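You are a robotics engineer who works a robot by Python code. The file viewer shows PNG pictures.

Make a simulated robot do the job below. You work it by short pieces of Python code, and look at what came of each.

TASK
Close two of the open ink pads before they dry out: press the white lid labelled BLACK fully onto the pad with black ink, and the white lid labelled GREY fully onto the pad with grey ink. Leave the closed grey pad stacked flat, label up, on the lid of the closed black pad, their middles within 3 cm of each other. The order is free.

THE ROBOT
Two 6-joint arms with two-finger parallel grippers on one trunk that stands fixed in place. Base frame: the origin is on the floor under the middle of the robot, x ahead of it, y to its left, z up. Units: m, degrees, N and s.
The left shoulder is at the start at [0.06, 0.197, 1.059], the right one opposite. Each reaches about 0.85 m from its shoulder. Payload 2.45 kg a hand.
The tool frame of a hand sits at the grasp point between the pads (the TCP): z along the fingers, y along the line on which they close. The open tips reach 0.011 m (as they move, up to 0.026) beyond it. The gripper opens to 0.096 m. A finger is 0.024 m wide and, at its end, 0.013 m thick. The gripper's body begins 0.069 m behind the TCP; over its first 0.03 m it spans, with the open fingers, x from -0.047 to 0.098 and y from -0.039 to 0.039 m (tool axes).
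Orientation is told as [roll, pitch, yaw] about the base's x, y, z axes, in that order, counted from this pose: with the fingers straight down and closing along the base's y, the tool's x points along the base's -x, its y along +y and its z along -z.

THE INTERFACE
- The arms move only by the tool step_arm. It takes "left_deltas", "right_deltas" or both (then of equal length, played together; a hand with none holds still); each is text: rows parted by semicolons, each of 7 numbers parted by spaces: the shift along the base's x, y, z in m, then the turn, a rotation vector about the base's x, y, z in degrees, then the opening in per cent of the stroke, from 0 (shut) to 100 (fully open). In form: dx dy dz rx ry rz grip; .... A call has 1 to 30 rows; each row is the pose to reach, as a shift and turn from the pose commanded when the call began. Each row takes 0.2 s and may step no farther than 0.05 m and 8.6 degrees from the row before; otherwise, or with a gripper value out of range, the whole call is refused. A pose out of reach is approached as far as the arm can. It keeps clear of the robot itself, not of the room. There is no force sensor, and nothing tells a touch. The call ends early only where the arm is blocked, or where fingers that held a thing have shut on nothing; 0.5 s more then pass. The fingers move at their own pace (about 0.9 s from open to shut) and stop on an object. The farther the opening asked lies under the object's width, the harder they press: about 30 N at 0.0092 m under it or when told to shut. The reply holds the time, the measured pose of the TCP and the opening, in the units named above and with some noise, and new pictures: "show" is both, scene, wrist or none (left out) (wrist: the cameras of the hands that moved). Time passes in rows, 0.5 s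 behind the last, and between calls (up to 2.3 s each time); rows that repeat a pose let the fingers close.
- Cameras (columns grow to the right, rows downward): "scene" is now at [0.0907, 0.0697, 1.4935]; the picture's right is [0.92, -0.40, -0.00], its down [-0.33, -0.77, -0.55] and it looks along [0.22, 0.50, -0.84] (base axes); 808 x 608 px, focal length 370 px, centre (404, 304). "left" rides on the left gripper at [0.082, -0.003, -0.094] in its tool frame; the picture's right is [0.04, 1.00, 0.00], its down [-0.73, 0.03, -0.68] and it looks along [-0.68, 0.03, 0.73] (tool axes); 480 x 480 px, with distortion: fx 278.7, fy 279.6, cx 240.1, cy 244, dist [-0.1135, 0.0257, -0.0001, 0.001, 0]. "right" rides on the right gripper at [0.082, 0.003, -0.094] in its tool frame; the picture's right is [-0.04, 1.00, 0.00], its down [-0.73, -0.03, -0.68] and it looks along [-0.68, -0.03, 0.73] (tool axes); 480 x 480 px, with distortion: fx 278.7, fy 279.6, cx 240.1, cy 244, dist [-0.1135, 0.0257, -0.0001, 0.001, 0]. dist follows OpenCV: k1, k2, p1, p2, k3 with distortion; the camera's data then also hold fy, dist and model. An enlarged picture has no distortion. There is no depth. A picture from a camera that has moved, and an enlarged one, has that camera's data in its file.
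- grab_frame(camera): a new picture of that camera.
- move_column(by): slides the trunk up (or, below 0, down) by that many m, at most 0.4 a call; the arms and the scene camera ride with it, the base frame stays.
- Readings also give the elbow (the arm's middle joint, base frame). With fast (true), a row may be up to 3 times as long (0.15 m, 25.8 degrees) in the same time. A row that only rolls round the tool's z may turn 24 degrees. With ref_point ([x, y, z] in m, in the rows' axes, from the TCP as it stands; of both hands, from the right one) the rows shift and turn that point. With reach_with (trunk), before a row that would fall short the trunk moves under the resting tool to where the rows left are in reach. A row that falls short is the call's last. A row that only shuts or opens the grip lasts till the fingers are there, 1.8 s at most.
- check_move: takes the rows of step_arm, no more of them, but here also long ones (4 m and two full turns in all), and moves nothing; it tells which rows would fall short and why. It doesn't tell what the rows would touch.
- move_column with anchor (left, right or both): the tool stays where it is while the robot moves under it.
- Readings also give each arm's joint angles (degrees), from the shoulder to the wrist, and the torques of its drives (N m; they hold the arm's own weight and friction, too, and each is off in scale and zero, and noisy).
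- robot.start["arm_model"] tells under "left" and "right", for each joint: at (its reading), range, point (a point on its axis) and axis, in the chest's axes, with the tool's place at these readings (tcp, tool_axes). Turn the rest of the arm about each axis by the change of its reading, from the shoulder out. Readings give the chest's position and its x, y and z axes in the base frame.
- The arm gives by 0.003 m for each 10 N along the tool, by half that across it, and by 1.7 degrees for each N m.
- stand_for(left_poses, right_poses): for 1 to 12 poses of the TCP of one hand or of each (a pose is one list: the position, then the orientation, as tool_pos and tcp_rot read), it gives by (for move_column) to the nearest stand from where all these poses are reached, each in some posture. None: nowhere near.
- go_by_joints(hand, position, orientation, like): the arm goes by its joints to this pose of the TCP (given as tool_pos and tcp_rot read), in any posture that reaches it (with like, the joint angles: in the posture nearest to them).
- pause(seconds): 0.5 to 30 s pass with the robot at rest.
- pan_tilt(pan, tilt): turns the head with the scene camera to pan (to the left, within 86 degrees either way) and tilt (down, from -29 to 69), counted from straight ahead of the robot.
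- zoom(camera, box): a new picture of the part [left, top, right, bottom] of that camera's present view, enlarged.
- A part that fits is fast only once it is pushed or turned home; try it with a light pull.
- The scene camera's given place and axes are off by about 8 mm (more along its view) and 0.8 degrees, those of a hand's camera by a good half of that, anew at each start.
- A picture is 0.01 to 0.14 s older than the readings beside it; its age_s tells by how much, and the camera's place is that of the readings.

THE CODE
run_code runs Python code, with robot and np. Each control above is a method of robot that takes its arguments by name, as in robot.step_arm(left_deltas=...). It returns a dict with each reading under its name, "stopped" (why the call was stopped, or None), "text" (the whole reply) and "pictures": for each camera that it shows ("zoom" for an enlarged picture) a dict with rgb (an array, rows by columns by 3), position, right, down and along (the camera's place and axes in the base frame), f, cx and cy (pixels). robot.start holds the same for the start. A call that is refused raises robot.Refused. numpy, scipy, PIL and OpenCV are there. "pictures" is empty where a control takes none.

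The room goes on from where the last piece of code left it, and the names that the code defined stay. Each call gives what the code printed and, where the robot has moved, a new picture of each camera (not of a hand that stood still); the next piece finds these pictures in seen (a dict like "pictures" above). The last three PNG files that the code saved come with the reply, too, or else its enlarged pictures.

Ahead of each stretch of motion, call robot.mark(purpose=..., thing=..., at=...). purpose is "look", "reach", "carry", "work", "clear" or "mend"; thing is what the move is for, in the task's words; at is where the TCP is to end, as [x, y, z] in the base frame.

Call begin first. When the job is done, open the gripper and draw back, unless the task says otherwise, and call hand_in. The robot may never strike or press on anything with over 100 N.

Request:
begin()

```text
The code runs in /workdir/runs/start0.
time_s: 0.0
left_tool_pos: [0.2794, 0.4302, 0.967]
left_tcp_rot: [0.0, 0.0, 0.0]
left_grip_width: 0.0962
left_joint angles: [38.4, -1.7, 0.0, 126.3, -22.3, 44.9, -23.9]
left_joint torques: [-1.22, -6.92, 0.19, -5.12, -0.04, -0.03, -0.02]
left_elbow: [0.0791, 0.3266, 1.3697]
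right_tool_pos: [0.4383, 0.0081, 1.0491]
right_tcp_rot: [0.0, 0.0, 0.0]
right_grip_width: 0.0961
right_joint angles: [-35.2, 32.1, 0.0, 92.7, -17.6, 68.1, 43.6]
right_joint torques: [-4.38, -13.55, 0.18, -5.49, -0.12, 0.09, -0.09]
right_elbow: [0.2299, -0.1751, 1.3485]
trunk travel left (down, up): [-0.534, 0.056]
chest position: [0.0002, 0.0001, 1.0572]
chest axes: [[1.0, 0.0004, -0.0004], [-0.0004, 1.0, 0.0], [0.0004, 0.0, 1.0]]
head pan, tilt: [66.6, 56.9]
at 0 s; pictures: scene, right, left
```

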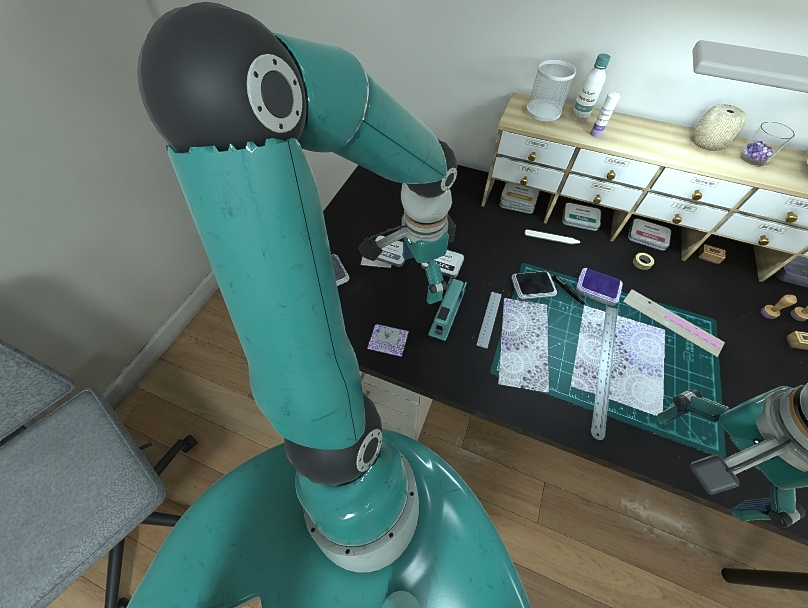

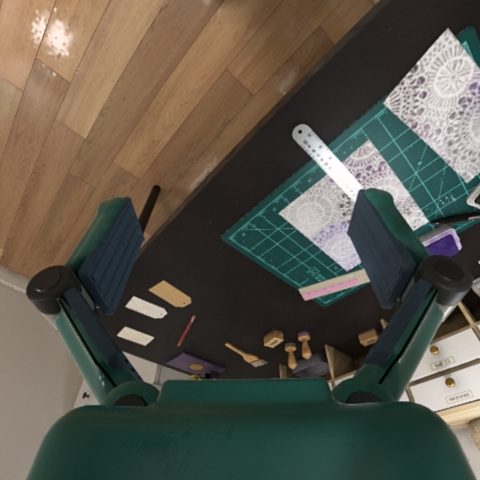

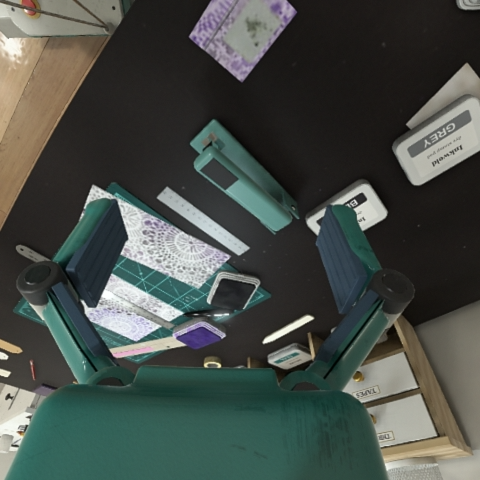

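```python
from PIL import Image
print(robot.start.keys())
print(robot.start['arm_model'])
for k,p in robot.start['pictures'].items():
    print(k,{a:b for a,b in p.items() if a!='rgb'})
def save(p,n): Image.fromarray(p['rgb']).save(n)
z1=robot.zoom(camera='scene',box=[300,200,500,350])['pictures']['zoom']
z2=robot.zoom(camera='scene',box=[490,220,650,340])['pictures']['zoom']
z3=robot.zoom(camera='left',box=[280,40,480,240])['pictures']['zoom']
save(z1,'z1.png');save(z2,'z2.png');save(z3,'z3.png')
print({a:b for a,b in z3.items() if a!='rgb'})
```

```text
dict_keys(['stopped', 'text', 'time_s', 'left_tool_pos', 'left_tcp_rot', 'left_grip_width', 'left_joint angles', 'left_joint torques', 'left_elbow', 'right_tool_pos', 'right_tcp_rot', 'right_grip_width', 'right_joint angles', 'right_joint torques', 'right_elbow', 'trunk travel left (down, up)', 'chest position', 'chest axes', 'head pan, tilt', 'pictures', 'arm_model'])
{'left': {'at': [38.37, -1.75, 0.0, 126.25, -22.34, 44.93, -23.89], 'range': [[-129.0, 129.0], [-84.0, 118.0], [0.0, 0.0], [2.0, 147.0], [-164.0, 164.0], [-115.0, 115.0], [-172.0, 172.0]], 'point': [[0.0596, 0.1429, -0.147], [0.0596, 0.1972, 0.0015], [0.0571, 0.2298, 0.0965], [0.0792, 0.327, 0.3115], [0.154, 0.3749, 0.2702], [0.2793, 0.4304, 0.133], [0.2794, 0.4304, 0.063]], 'axis': [[-0.0004, 0.3429, 0.9394], [-0.6206, 0.7365, -0.2691], [0.0, 0.0, 0.0], [-0.6206, 0.7365, -0.2691], [-0.6464, -0.2863, 0.7073], [-0.4054, 0.9142, -0.0004], [-0.0012, 0.0, 1.0]], 'slides': [False, False, False, False, False, False, False], 'tcp': [0.2796, 0.4304, -0.0886], 'tool_axes': [[-1.0, -0.0004, -0.0012], [-0.0004, 1.0, 0.0001], [0.0012, 0.0, -1.0]]}, 'right': {'at': [-35.17, 32.13, 0.0, 92.66, -17.58, 68.05, 43.6], 'range': [[-129.0, 129.0], [-84.0, 118.0], [0.0, 0.0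], [2.0, 147.0], [-164.0, 164.0], [-115.0, 115.0], [-172.0, 172.0]], 'point': [[0.0596, -0.143, -0.147], [0.0596, -0.1972, 0.0015], [0.1032, -0.1975, 0.092], [0.2295, -0.1754, 0.2913], [0.3074, -0.116, 0.2886], [0.4376, 0.0081, 0.2162], [0.4376, 0.0081, 0.1462]], 'axis': [[0.0004, 0.3429, -0.9394], [-0.5761, 0.7679, 0.2801], [0.0, 0.0, 0.0], [-0.5761, 0.7679, 0.2801], [0.6716, 0.64, -0.3734], [-0.6899, 0.7239, -0.0001], [0.0004, 0.0002, -1.0]], 'slides': [False, False, False, False, False, False, False], 'tcp': [0.4377, 0.0081, -0.0054], 'tool_axes': [[-1.0, -0.0005, -0.0004], [-0.0005, 1.0, 0.0002], [0.0004, 0.0002, -1.0]]}}
scene {'position': array([0.0907, 0.0697, 1.4935]), 'right': array([ 9.182e-01, -3.961e-01, -4.000e-04]), 'down': array([-0.332 , -0.7692, -0.5459]), 'along': array([ 0.2159,  0.5014, -0.8378]), 'f': 370.1, 'cx': 404.0, 'cy': 304.0, 'age_s': 0.098}
right {'position': array([0.3558, 0.012 , 1.1429]), 'right': array([0.0387, 0.9992, 0.0011]), 'down': array([ 0.735 , -0.0293,  0.6774]), 'along': array([ 0.6769, -0.0254, -0.7356]), 'f': 278.7, 'cx': 240.1, 'cy': 244.0, 'fy': 279.6, 'dist': array([-1.135e-01,  2.570e-02, -1.000e-04,  1.000e-03,  0.000e+00]), 'model': 'radial', 'age_s': 0.097}
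left {'position': array([0.1981, 0.4285, 1.0615]), 'right': array([-3.900e-02,  9.993e-01, -2.000e-04]), 'down': array([0.7335, 0.0288, 0.679 ]), 'along': array([ 0.6785,  0.0263, -0.734 ]), 'f': 278.7, 'cx': 240.1, 'cy': 244.0, 'fy': 279.6, 'dist': array([-1.135e-01,  2.570e-02, -1.000e-04,  1.000e-03,  0.000e+00]), 'model': 'radial', 'age_s': 0.083}
{'position': array([0.1981, 0.4285, 1.0615]), 'right': array([-3.900e-02,  9.993e-01, -2.000e-04]), 'down': array([0.7335, 0.0288, 0.679 ]), 'along': array([ 0.6785,  0.0263, -0.734 ]), 'f': 580.9, 'cx': -83.5, 'cy': 483.2, 'age_s': 0.083}
at 0 s; pictures: z1.png, z2.png, z3.png
```

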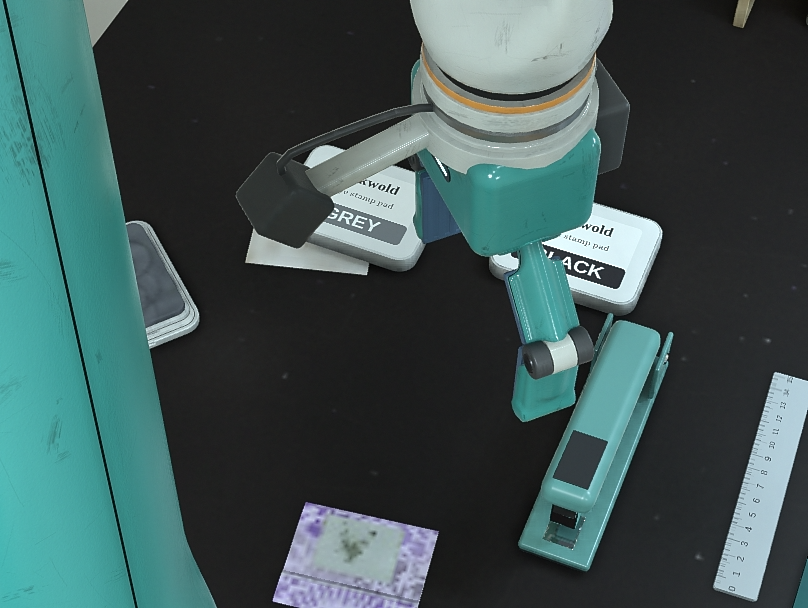

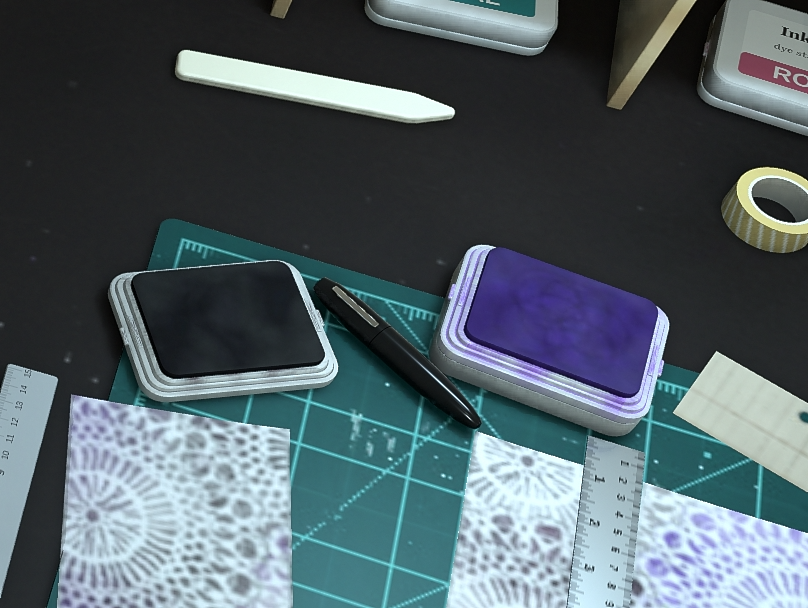

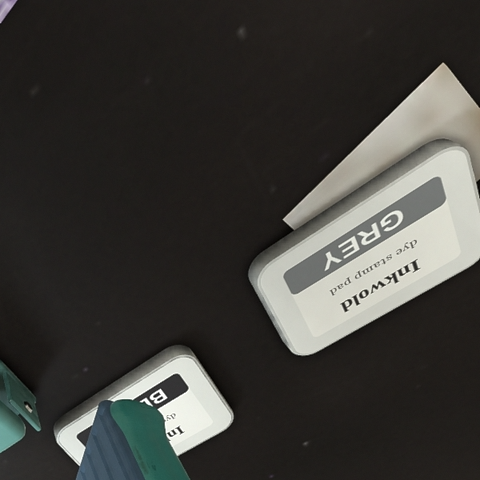

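```python
import cv2
def ray(p,u,v):
    if 'dist' in p:
        K=np.array([[p['f'],0,p['cx']],[0,p.get('fy',p['f']),p['cy']],[0,0,1]])
        x,y=cv2.undistortPointsIter(np.array([[[u,v]]],float),K,np.array(p['dist']),None,None,(3,100,1e-9))[0,0]
    else:
        x=(u-p['cx'])/p['f'];y=(v-p['cy'])/p['f']
    d=np.array(p['along'])+x*np.array(p['right'])+y*np.array(p['down'])
    return np.array(p['position']),d/np.linalg.norm(d)
def onz(p,u,v,z):
    o,d=ray(p,u,v);return o+d*(z-o[2])/d[2]
def tri(*obs):
    A=np.zeros((3,3));b=np.zeros(3)
    rs=[ray(*o) for o in obs]
    for o,d in rs:
        M=np.eye(3)-np.outer(d,d);A+=M;b+=M@o
    X=np.linalg.solve(A,b)
    return X,[round(float(np.linalg.norm(np.cross(X-o,d))),4) for o,d in rs]
def proj(p,X):
    X=np.atleast_2d(X)-np.array(p['position'])
    c=np.stack([X@p['right'],X@p['down'],X@p['along']],1)
    if 'dist' in p:
        K=np.array([[p['f'],0,p['cx']],[0,p.get('fy',p['f']),p['cy']],[0,0,1]])
        return cv2.projectPoints(c,np.zeros(3),np.zeros(3),K,np.array(p['dist']))[0][:,0]
    return np.stack([p['cx']+p['f']*c[:,0]/c[:,2],p['cy']+p['f']*c[:,1]/c[:,2]],1)
np.set_printoptions(precision=4,suppress=True)
S0=robot.start['pictures']
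print(tri((z1,368,274),(z3,283,220)))
print(tri((z1,246,263),(z3,444,63)))
print(tri((S0['scene'],401,356),(S0['left'],242,81)))
print(tri((S0['scene'],598,438),(S0['right'],296,126)))
print(tri((S0['scene'],499,384),(S0['right'],449,28),(S0['left'],93,185)))
z4=robot.zoom(camera='scene',box=[300,225,420,315])['pictures']['zoom']
z5=robot.zoom(camera='left',box=[160,240,300,380])['pictures']['zoom']
z6=robot.zoom(camera='scene',box=[480,130,808,376])['pictures']['zoom']
save(z4,'z1.png');save(z5,'z2.png');save(z6,'z3.png')
```

```text
(array([0.2793, 0.5882, 0.8043]), [0.0018, 0.0018])
(array([0.2219, 0.6346, 0.789 ]), [0.0028, 0.0028])
(array([0.2583, 0.4325, 0.6638]), [0.0205, 0.0205])
(array([0.4836, 0.0794, 0.7868]), [0.001, 0.001])
(array([0.3784, 0.2498, 0.7659]), [0.0028, 0.0023, 0.0016])
at 0 s; pictures: z1.png, z2.png, z3.png
```

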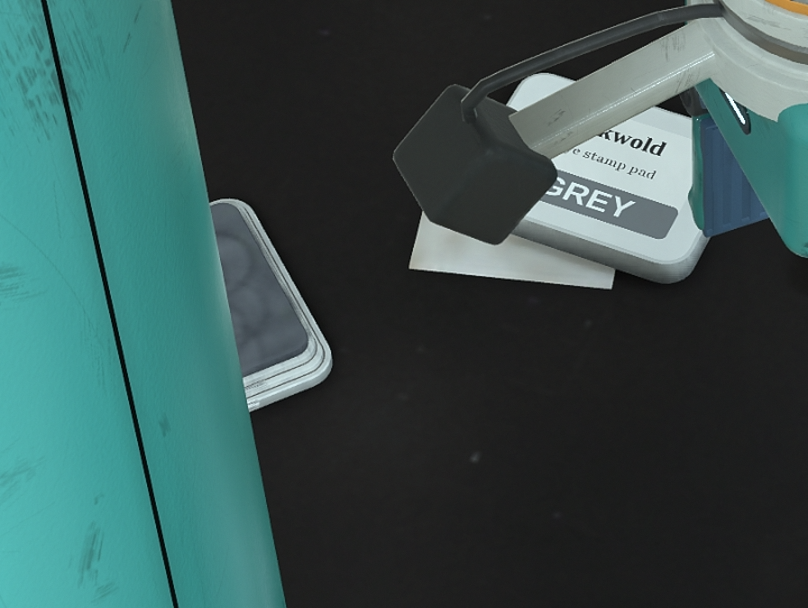

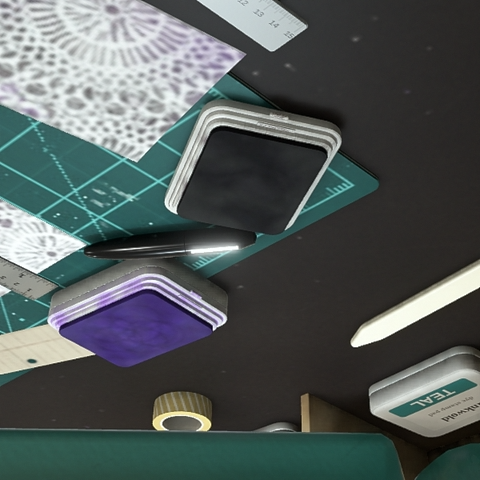

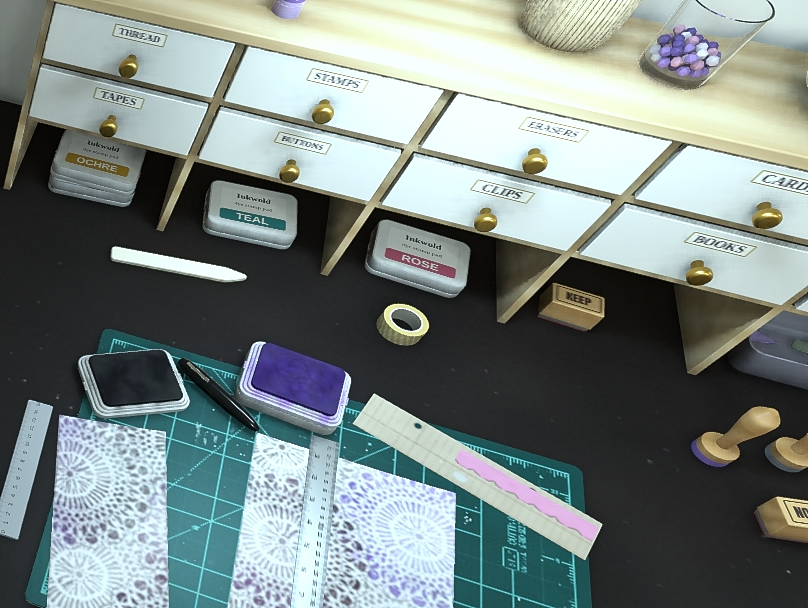

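```python
def tiles(cam,box,n,m=None):
    m=m or n
    l,t,r,b=box;out=[]
    for i in range(n):
        for j in range(m):
            w=(r-l)/n;h=(b-t)/m
            bb=[int(round(x)) for x in [l+i*w,t+j*h,l+(i+1)*w,t+(j+1)*h]]
            out.append(robot.zoom(camera=cam,box=bb)['pictures']['zoom'])
    return out
def ortho(ps,z,xr,yr,res):
    # picture: up = +y, right = +x
    xs=np.arange(xr[0],xr[1],res);ys=np.arange(yr[1],yr[0],-res)
    X,Y=np.meshgrid(xs,ys);P=np.stack([X.ravel(),Y.ravel(),np.full(X.size,z)],1)
    out=np.zeros(X.shape+(3,),np.uint8)
    for p in ps:
        uv=proj(p,P).reshape(X.shape+(2,)).astype(np.float32)
        h,w=p['rgb'].shape[:2]
        ok=(uv[...,0]>=0)&(uv[...,0]<=w-1)&(uv[...,1]>=0)&(uv[...,1]<=h-1)&(((P-p['position'])@p['along']).reshape(X.shape)>0)
        im=cv2.remap(p['rgb'],uv[...,0],uv[...,1],cv2.INTER_LINEAR)
        out[ok]=im[ok]
    return out
Ts=tiles('scene',[300,170,780,470],3,3)
Tl=tiles('left',[0,0,480,400],3,3)
Tr=tiles('right',[160,0,480,380],3,3)
xr=(0.05,0.85);yr=(-0.05,0.75)
Os=[ortho(T,0.78,xr,yr,0.0008) for T in (Ts,Tl,Tr)]
for i,o in enumerate(Os): Image.fromarray(o).save(f'z{i+1}.png')
```

```text
at 0 s; pictures: z1.png, z2.png, z3.png
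```

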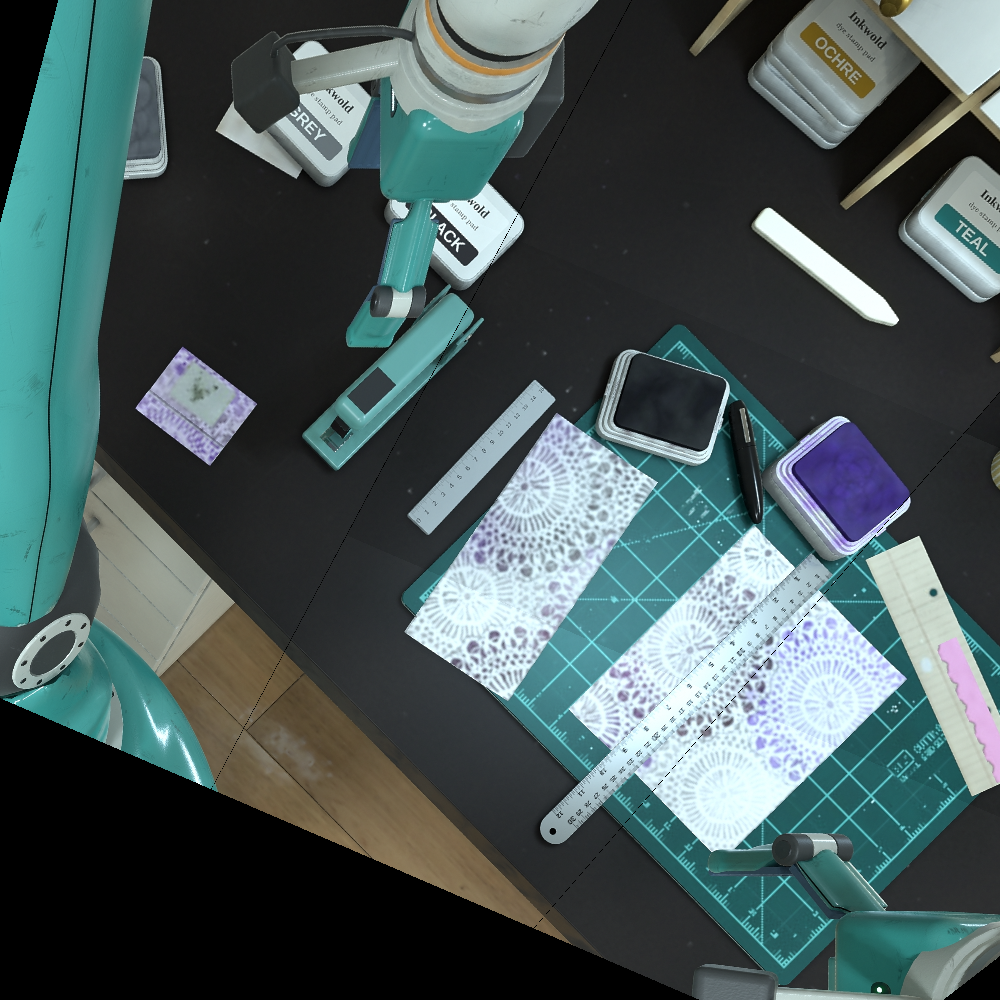

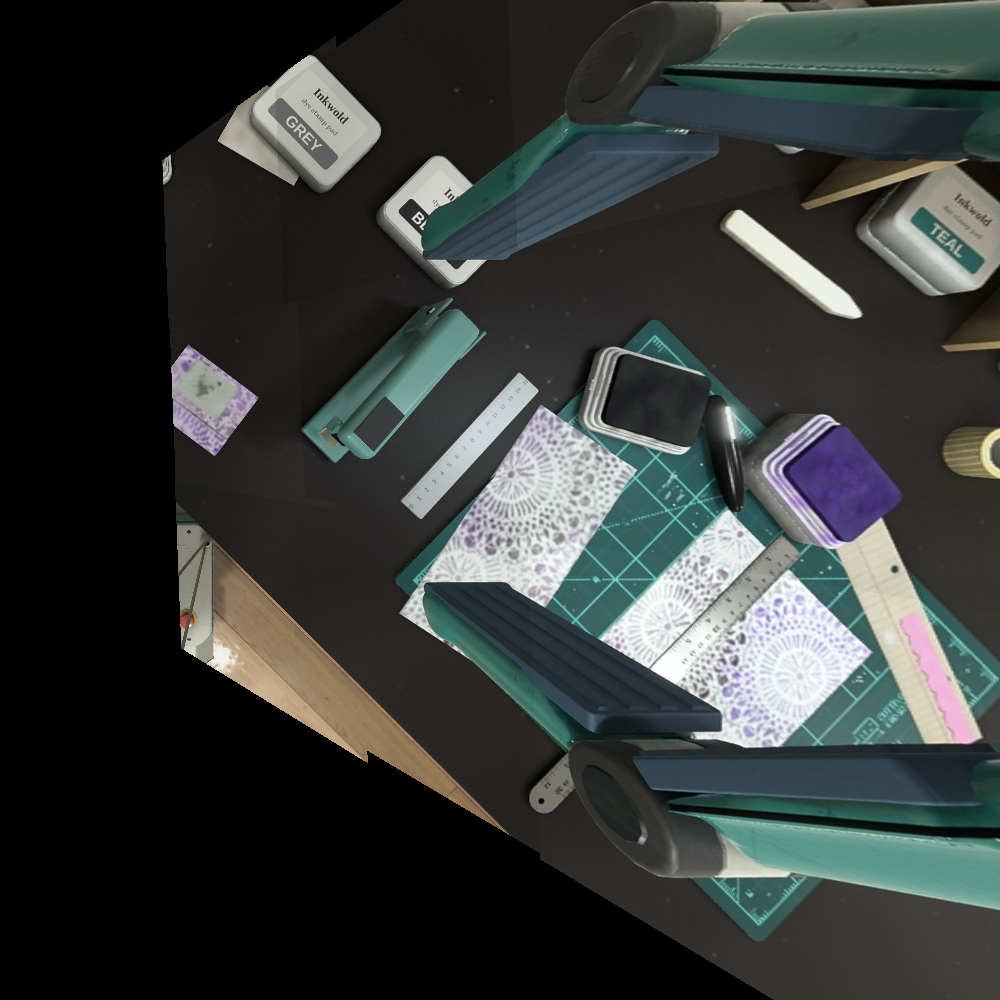

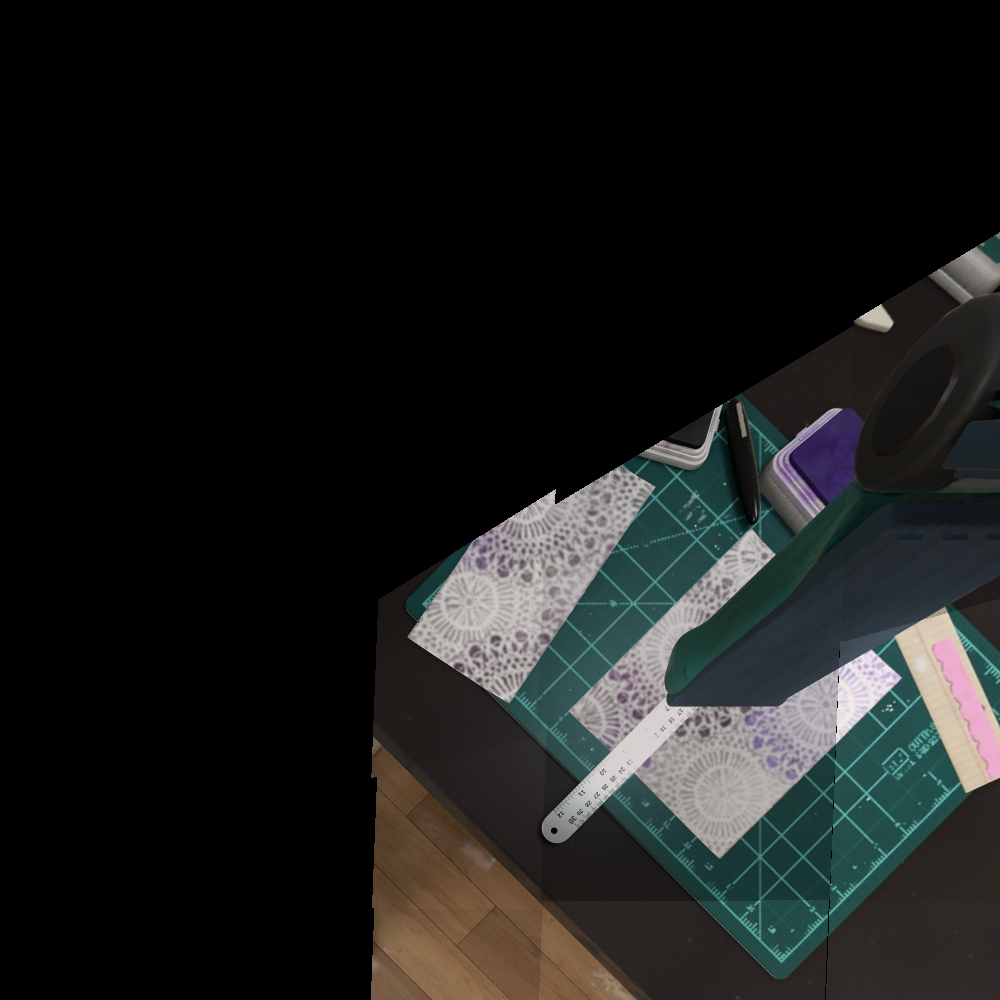

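```python
from scipy.optimize import least_squares
from scipy.spatial.transform import Rotation as Rot
pts=[((216,130),(219,141),None,0),((297,178),(294,185),None,0),((183,347),(188,345),None,0),((257,404),(258,397),None,0),((211,465),(216,456),None,0),
((536,379),(521,372),None,0.001),((555,398),(539,390),None,0.001),((408,516),(401,501),None,0.001),((428,535),(419,519),None,0.001),
((557,414),(541,405),None,0.002),((657,483),(636,469),(655,487),0.002),((405,631),(400,611),(408,636),0.002),((511,701),None,(511,703),0.002),
((755,526),(728,509),(753,529),0.002),((906,679),(870,653),(902,677),0.002),((569,711),None,(569,712),0.002),((552,831),(541,801),(554,831),0.003),((783,984),(759,941),(780,979),0.002)]
cams=[S0['scene'],S0['left'],S0['right']]
def o2w(uv): return np.array([xr[0]+uv[0]*0.0008,yr[1]-uv[1]*0.0008,0.78])
def res(x):
    z=x[0];r=[]
    for pt in pts:
        Ps=[]
        for i in range(3):
            if pt[i] is None: continue
            o=cams[i]['position'];d=o2w(pt[i])-o
            o=o+x[1+6*i:4+6*i];d=Rot.from_rotvec(x[4+6*i:7+6*i]).apply(d)
            Ps.append((o+d*(z+pt[3]-o[2])/d[2])[:2])
        Ps=np.array(Ps);r+=list(((Ps-Ps.mean(0))/0.0007).ravel())
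    for i,s in enumerate([1,.55,.55]):
        r+=list(x[1+6*i:4+6*i]/(0.005*s))+list(x[4+6*i:7+6*i]/(np.radians(0.5)*s))
    return np.array(r)
x0=np.zeros(19);x0[0]=0.76
f=least_squares(res,x0);print(f.x[0],f.cost,np.sqrt(np.diag(np.linalg.inv(f.jac.T@f.jac)))[0])
for i in range(3):print(f.x[1+6*i:4+6*i],np.degrees(f.x[4+6*i:7+6*i]))
BA0=f.x.copy()
def corr(p,dt,rv):
    q=dict(p);R=Rot.from_rotvec(rv)
    q['position']=p['position']+dt
    for k in('right','down','along'):q[k]=R.apply(p[k])
    return q
zt=f.x[0]
Tsc=[corr(p,f.x[1:4],f.x[4:7]) for p in Ts];Tlc=[corr(p,f.x[7:10],f.x[10:13]) for p in Tl]
Image.fromarray(ortho(Tsc,zt+0.012,(0.1,0.7),(0.3,0.78),0.0005)).save('z1.png')
Image.fromarray(ortho(Tlc,zt+0.012,(0.1,0.7),(0.3,0.78),0.0005)).save('z2.png')
```

```text
0.7600128131289597 14.004922825225504 0.0034452248657800113
[-0.0006 -0.0006 -0.0061] [-0.0376 -0.1809  0.2198]
[-0.0036  0.0004  0.0039] [ 0.1216 -0.1943 -0.1624]
[ 0.0038 -0.0002 -0.0021] [-0.3108  0.2391 -0.1671]
at 0 s; pictures: z1.png, z2.png
```

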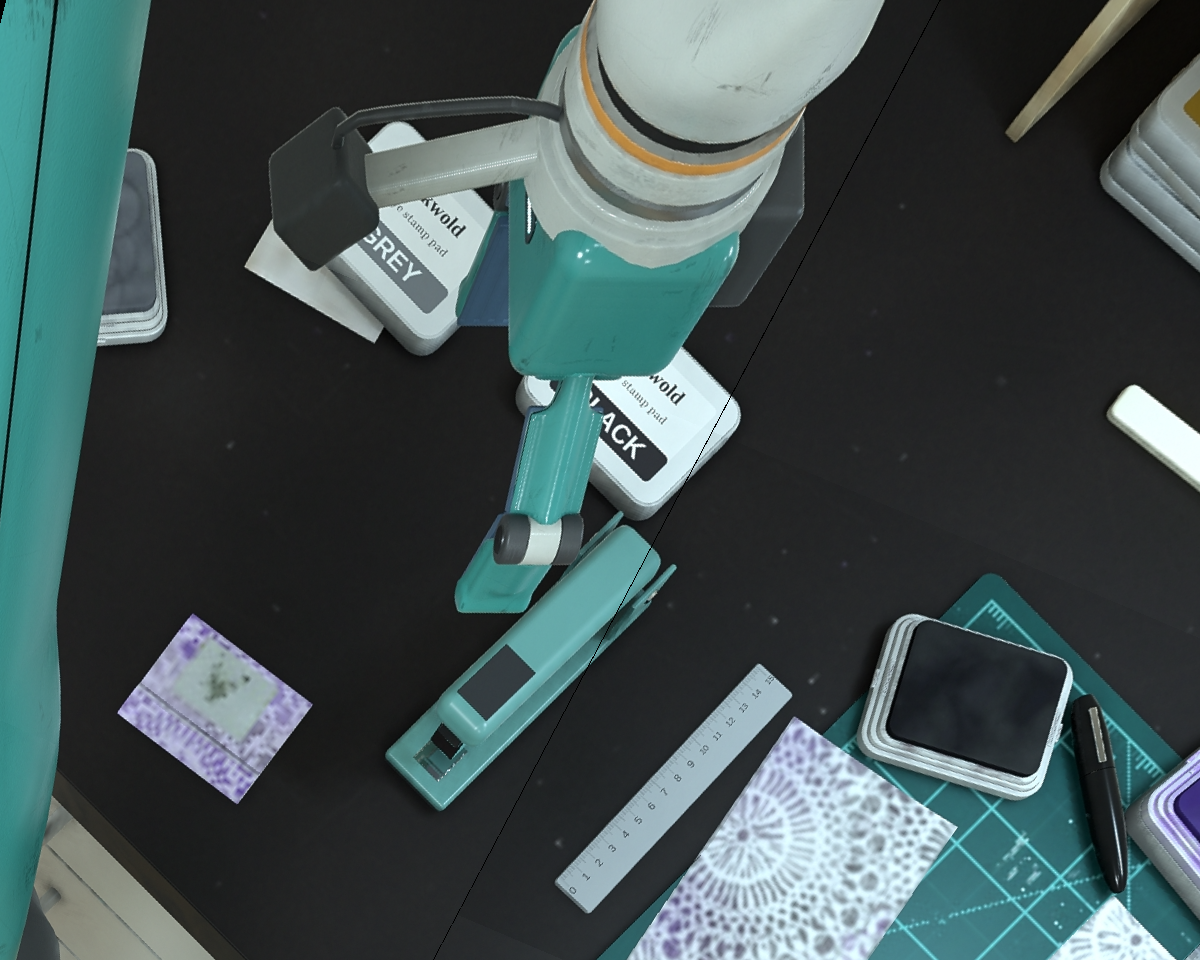

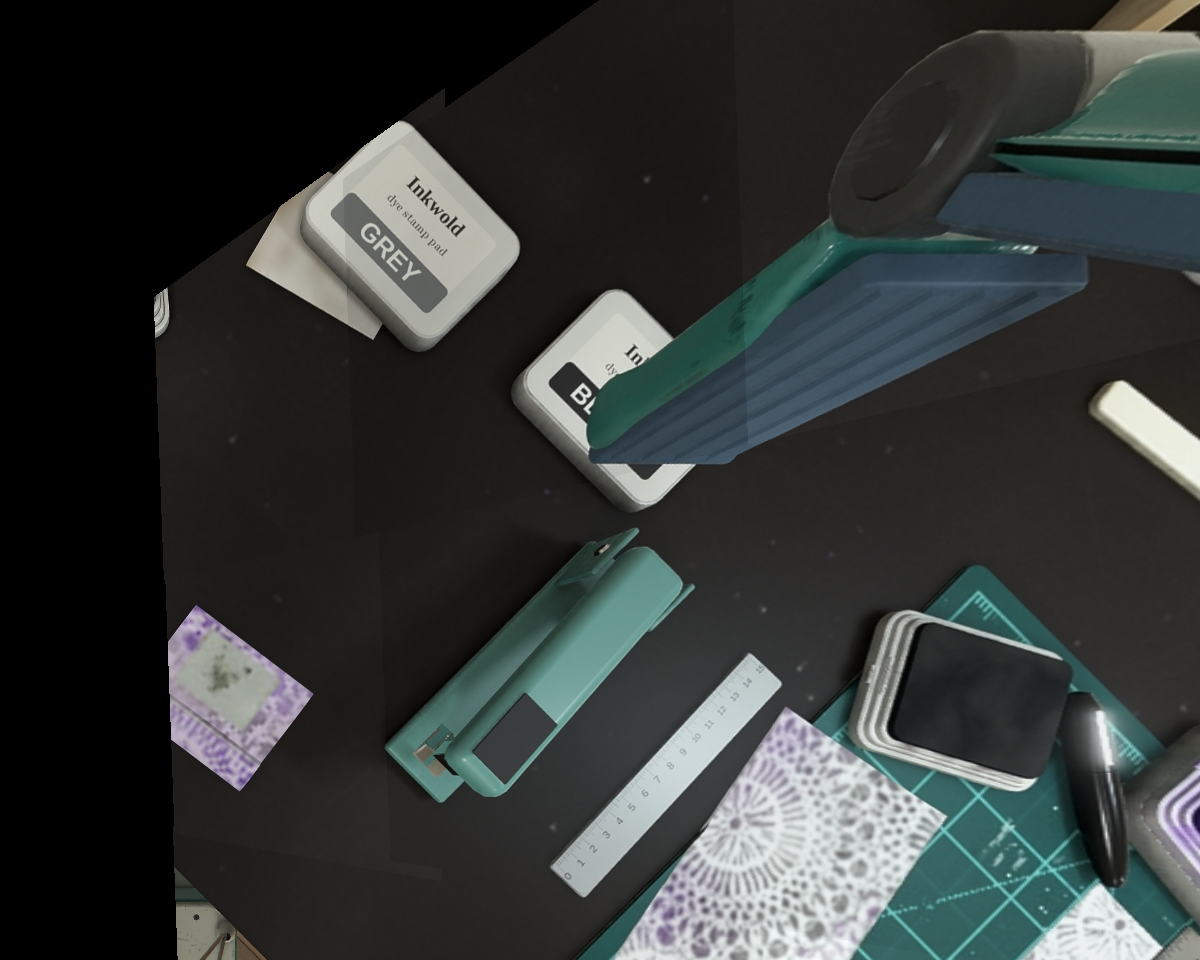

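```python
a=robot.zoom(camera='left',box=[196,255,276,335])['pictures']['zoom']
b=robot.zoom(camera='left',box=[250,315,330,395])['pictures']['zoom']
c=robot.zoom(camera='scene',box=[550,185,684,285])['pictures']['zoom']
Image.fromarray(np.hstack([cv2.resize(a['rgb'],None,fx=1.6,fy=1.6,interpolation=cv2.INTER_CUBIC),cv2.resize(b['rgb'],None,fx=1.6,fy=1.6,interpolation=cv2.INTER_CUBIC)])).save('z1.png');save(c,'z2.png')
d=robot.zoom(camera='scene',box=[484,247,584,322])['pictures']['zoom'];save(d,'z3.png')
Z0=dict(padL=a,tealL=b,tealS=c,padS=d)
print(robot.stand_for(left_poses=[[0.415,0.581,0.78,0,0,-45],[0.584,0.4275,0.78,0,0,-17],[0.306,0.664,0.78,0,0,-46],[0.146,0.655,0.78,0,0,-87],[0.584,0.4275,0.9,0,0,-17],[0.146,0.655,0.9,0,0,-87]])['text'])
```

```text
by: 0.0
at 0 s; pictures: scene, z1.png, z2.png, z3.png
```

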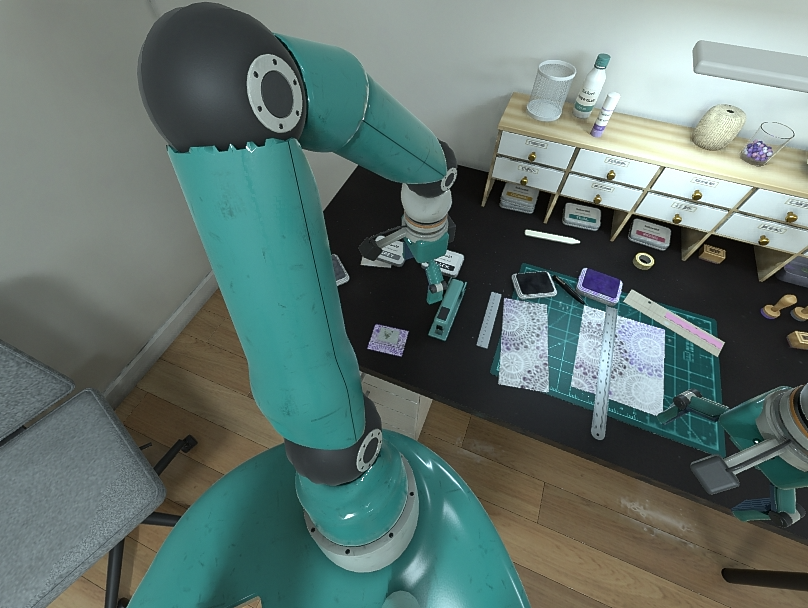

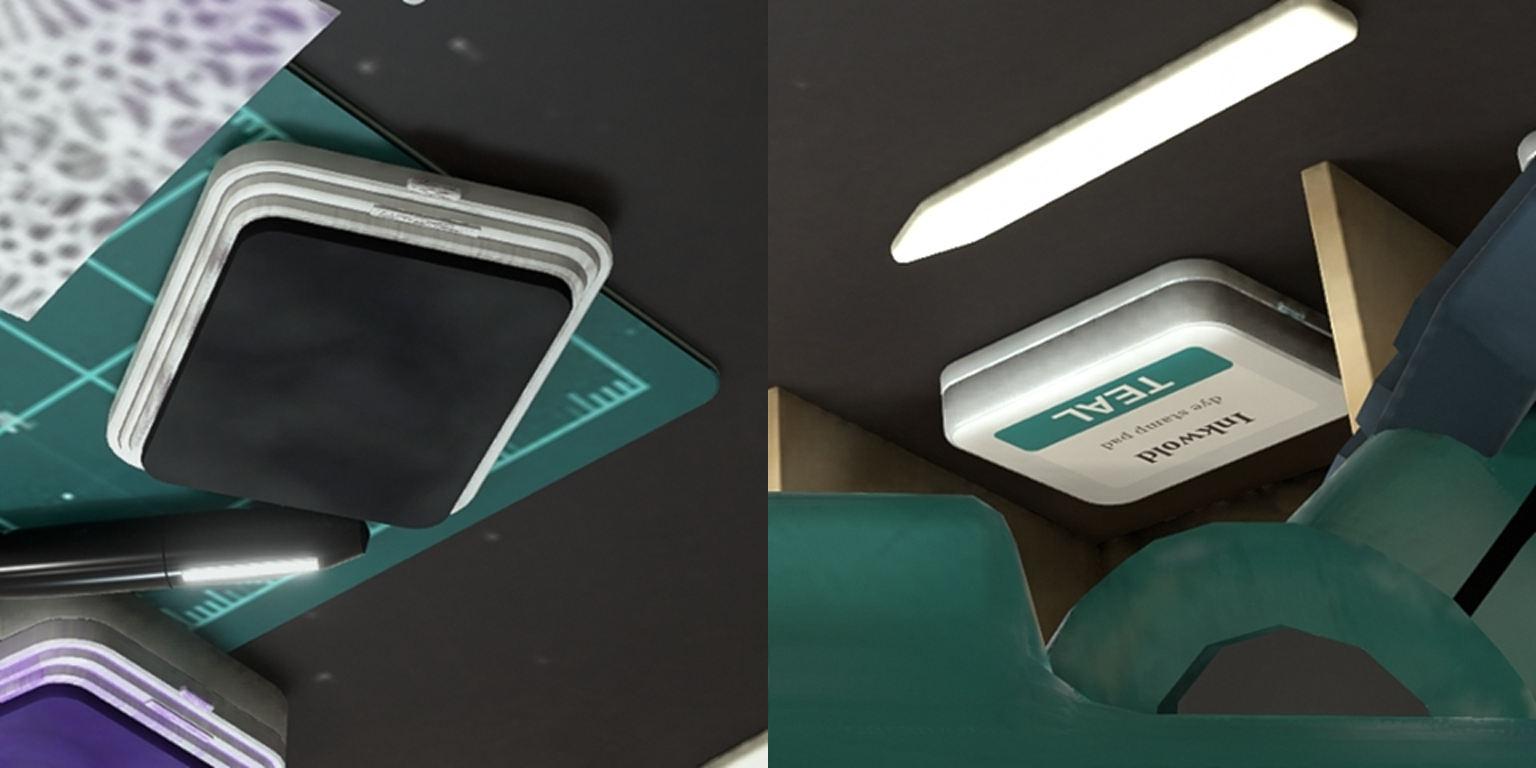

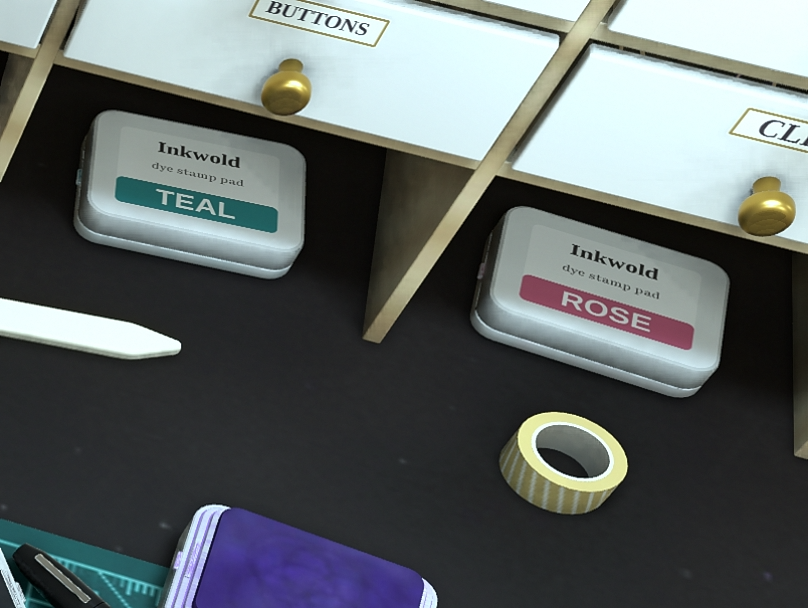

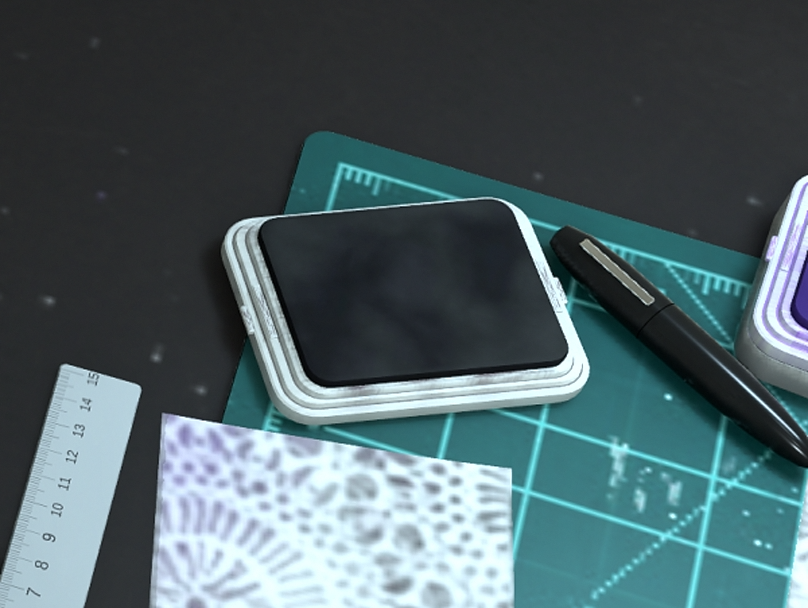

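```python
cmd=dict(p=np.array([0.2794,0.4302,0.967]),R=Rot.identity(),g=100.)
def RY(yaw,roll=0,pitch=0): return Rot.from_euler('xyz',[roll,pitch,yaw],degrees=True)
def rows_txt(poses):
    return '; '.join(' '.join(f'{v:.5f}' for v in list(p-cmd['p'])+list((R*cmd['R'].inv()).as_rotvec(degrees=True))+[g]) for p,R,g in poses)
LOG=[]
def show(r):
    print('t',r['time_s'],'stopped',r['stopped'],'pos',r['left_tool_pos'],'rot',r['left_tcp_rot'],'w',r['left_grip_width']);print(' q',r['left_joint angles'],'tq',r['left_joint torques'],'chest',r['chest position'])
def play(poses):
    r=robot.step_arm(left_deltas=rows_txt(poses))
    cmd['p'],cmd['R'],cmd['g']=np.array(poses[-1][0]),poses[-1][1],poses[-1][2]
    print('cmd',cmd['p'],cmd['R'].as_euler('xyz',degrees=True),cmd['g']);show(r);LOG.append((dict(cmd),r))
    if r['stopped']: print(r['text'])
    return r
def path(ctrl,R1,n,g1=None,rot_span=(0,1),g_span=(0,1)):
    # Bezier curve from the commanded pose through control points, eased at both ends
    P=[cmd['p']]+[np.array(c,float) for c in ctrl];g1=cmd['g'] if g1 is None else g1
    def bez(t):
        Q=list(P)
        while len(Q)>1: Q=[(1-t)*a+t*b for a,b in zip(Q,Q[1:])]
        return Q[0]
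    ts=np.linspace(0,1,400);B=np.array([bez(t) for t in ts]);L=np.r_[0,np.cumsum(np.linalg.norm(np.diff(B,axis=0),axis=1))]
    rv=(R1*cmd['R'].inv()).as_rotvec();out=[]
    for i in range(1,n+1):
        s=0.5-0.5*np.cos(np.pi*i/n)
        p=bez(np.interp(s*L[-1],L,ts)) if L[-1]>1e-9 else P[0]
        k=np.clip((s-rot_span[0])/(rot_span[1]-rot_span[0]),0,1);kg=np.clip((s-g_span[0])/(g_span[1]-g_span[0]),0,1)
        out.append((p,Rot.from_rotvec(rv*k)*cmd['R'],cmd['g']+(g1-cmd['g'])*kg))
    return out
VIEWS={'v0':dict(T=Tl,r=[robot.start],cmd=dict(cmd))}
def view(name,box=[0,0,480,400],n=3):
    rs=[robot.grab_frame(camera='left') for _ in range(3)]
    VIEWS[name]=dict(T=tiles('left',box,n,n),r=rs,cmd=dict(cmd));return VIEWS[name]
tgt=[0.415,0.581,0.855]
ps=path([[0.39,0.555,0.94],tgt],RY(-45),10)
print(robot.check_move(left_deltas=rows_txt(ps))['text'])
robot.mark(purpose='reach',thing='white lid labelled BLACK',at=tgt)
r=play(ps)
v=view('v1');print(v['r'][0].keys(),v['r'][0]['text'])
for t in v['T'][:4]:print(t['position'],t['along'],t['right'])
```

```text
every row is in reach
cmd [0.415 0.581 0.855] [  0.   0. -45.] 100.0
t 3.1 stopped None pos [0.4158, 0.5818, 0.8557] rot [0.1, 0.1, -44.8] w 0.0962
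 q [44.8, 36.9, 0.0, 79.5, -18.5, 50.5, -79.5] tq [-3.2, -13.9, 0.24, -5.75, 0.0, 0.04, -0.03] chest [0.0003, 0.0002, 1.0572]
dict_keys(['stopped', 'text', 'taken', 'pictures']) taken
[0.3551 0.637  0.951 ] [ 0.5002 -0.4567 -0.7357] [0.676  0.7369 0.0022]
[0.3551 0.637  0.951 ] [ 0.5002 -0.4567 -0.7357] [0.676  0.7369 0.0022]
[0.3551 0.637  0.951 ] [ 0.5002 -0.4567 -0.7357] [0.676  0.7369 0.0022]
[0.3551 0.637  0.951 ] [ 0.5002 -0.4567 -0.7357] [0.676  0.7369 0.0022]
at 3 s; pictures: scene, left, 052_zoom.png, 053_zoom.png, 054_zoom.png
```

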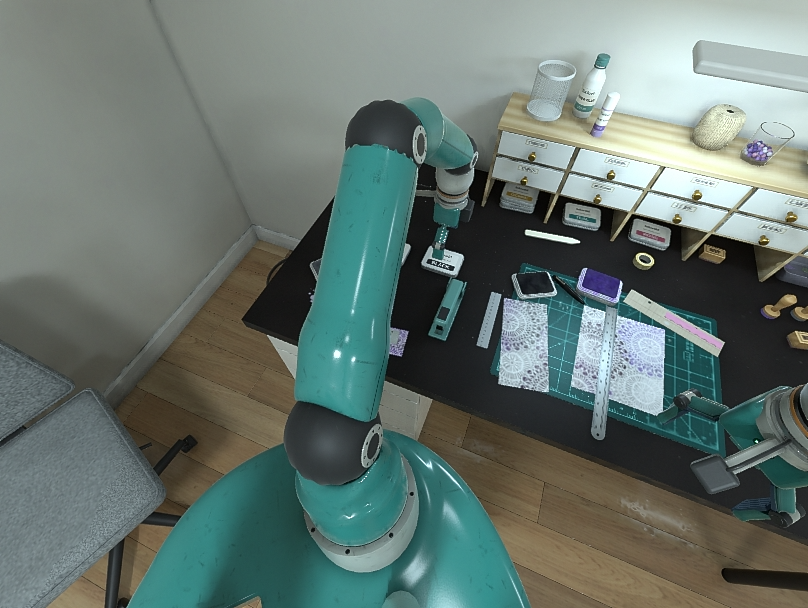

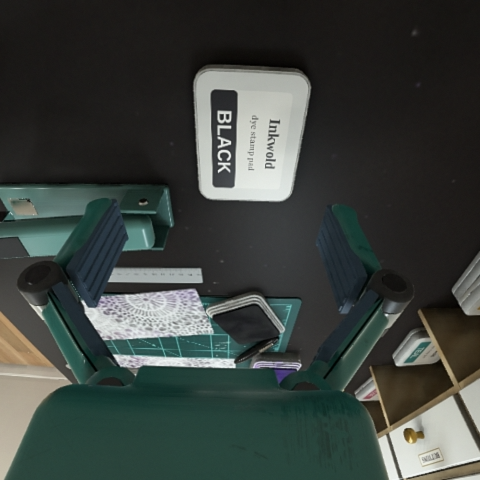

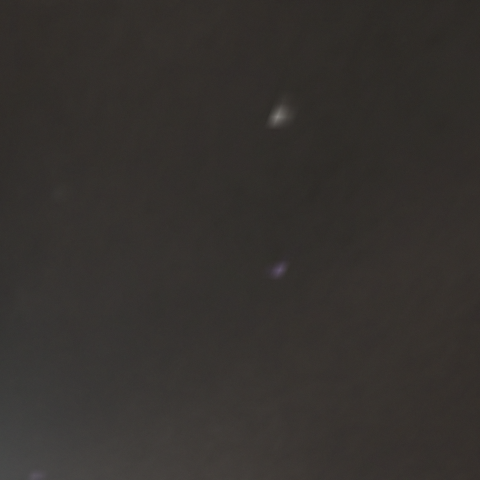

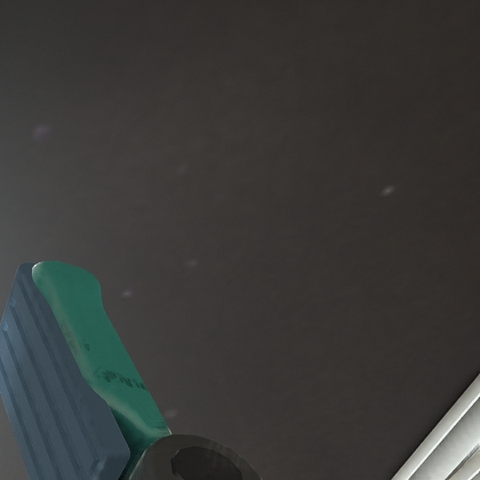

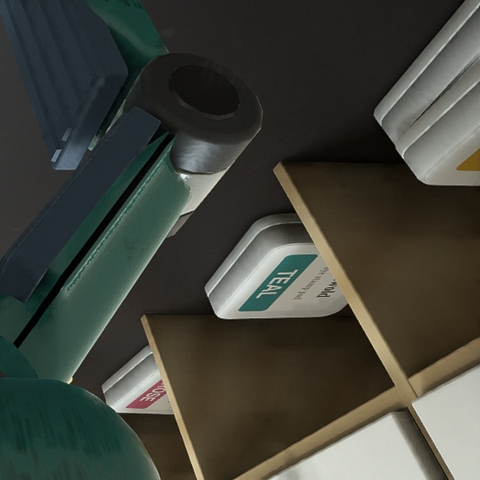

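```python
def Z(cam,box): return robot.zoom(camera=cam,box=box)['pictures']['zoom']
def up(im,k): return cv2.resize(im,None,fx=k,fy=k,interpolation=cv2.INTER_CUBIC)
def gam(im,g=0.6): return (255*(im/255.)**g).astype(np.uint8)
fL=Z('left',[30,190,155,315]);fR=Z('left',[285,195,410,320])
lid1=Z('left',[175,55,330,210]);VIEWS['v1']['lid']=lid1
Image.fromarray(gam(up(fL['rgb'],2))).save('z1.png');Image.fromarray(gam(up(fR['rgb'],2))).save('z2.png');Image.fromarray(up(lid1['rgb'],2)).save('z3.png')
lid1S=Z('scene',[385,215,505,305]);grey1S=Z('scene',[260,230,380,320])
for p in(fL,fR,lid1):print({a:b for a,b in p.items() if a!='rgb'})
```

```text
{'position': array([0.3551, 0.637 , 0.951 ]), 'right': array([0.676 , 0.7369, 0.0022]), 'down': array([ 0.5411, -0.4985,  0.6773]), 'along': array([ 0.5002, -0.4567, -0.7357]), 'f': 953.7, 'cx': 774.6, 'cy': 208.4, 'age_s': 0.096}
{'position': array([0.3551, 0.637 , 0.951 ]), 'right': array([0.676 , 0.7369, 0.0022]), 'down': array([ 0.5411, -0.4985,  0.6773]), 'along': array([ 0.5002, -0.4567, -0.7357]), 'f': 1002.9, 'cx': -162.1, 'cy': 188.5, 'age_s': 0.096}
{'position': array([0.3551, 0.637 , 0.951 ]), 'right': array([0.676 , 0.7369, 0.0022]), 'down': array([ 0.5411, -0.4985,  0.6773]), 'along': array([ 0.5002, -0.4567, -0.7357]), 'f': 803.0, 'cx': 202.0, 'cy': 577.7, 'age_s': 0.096}
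at 3 s; pictures: z1.png, z2.png, z3.png
```

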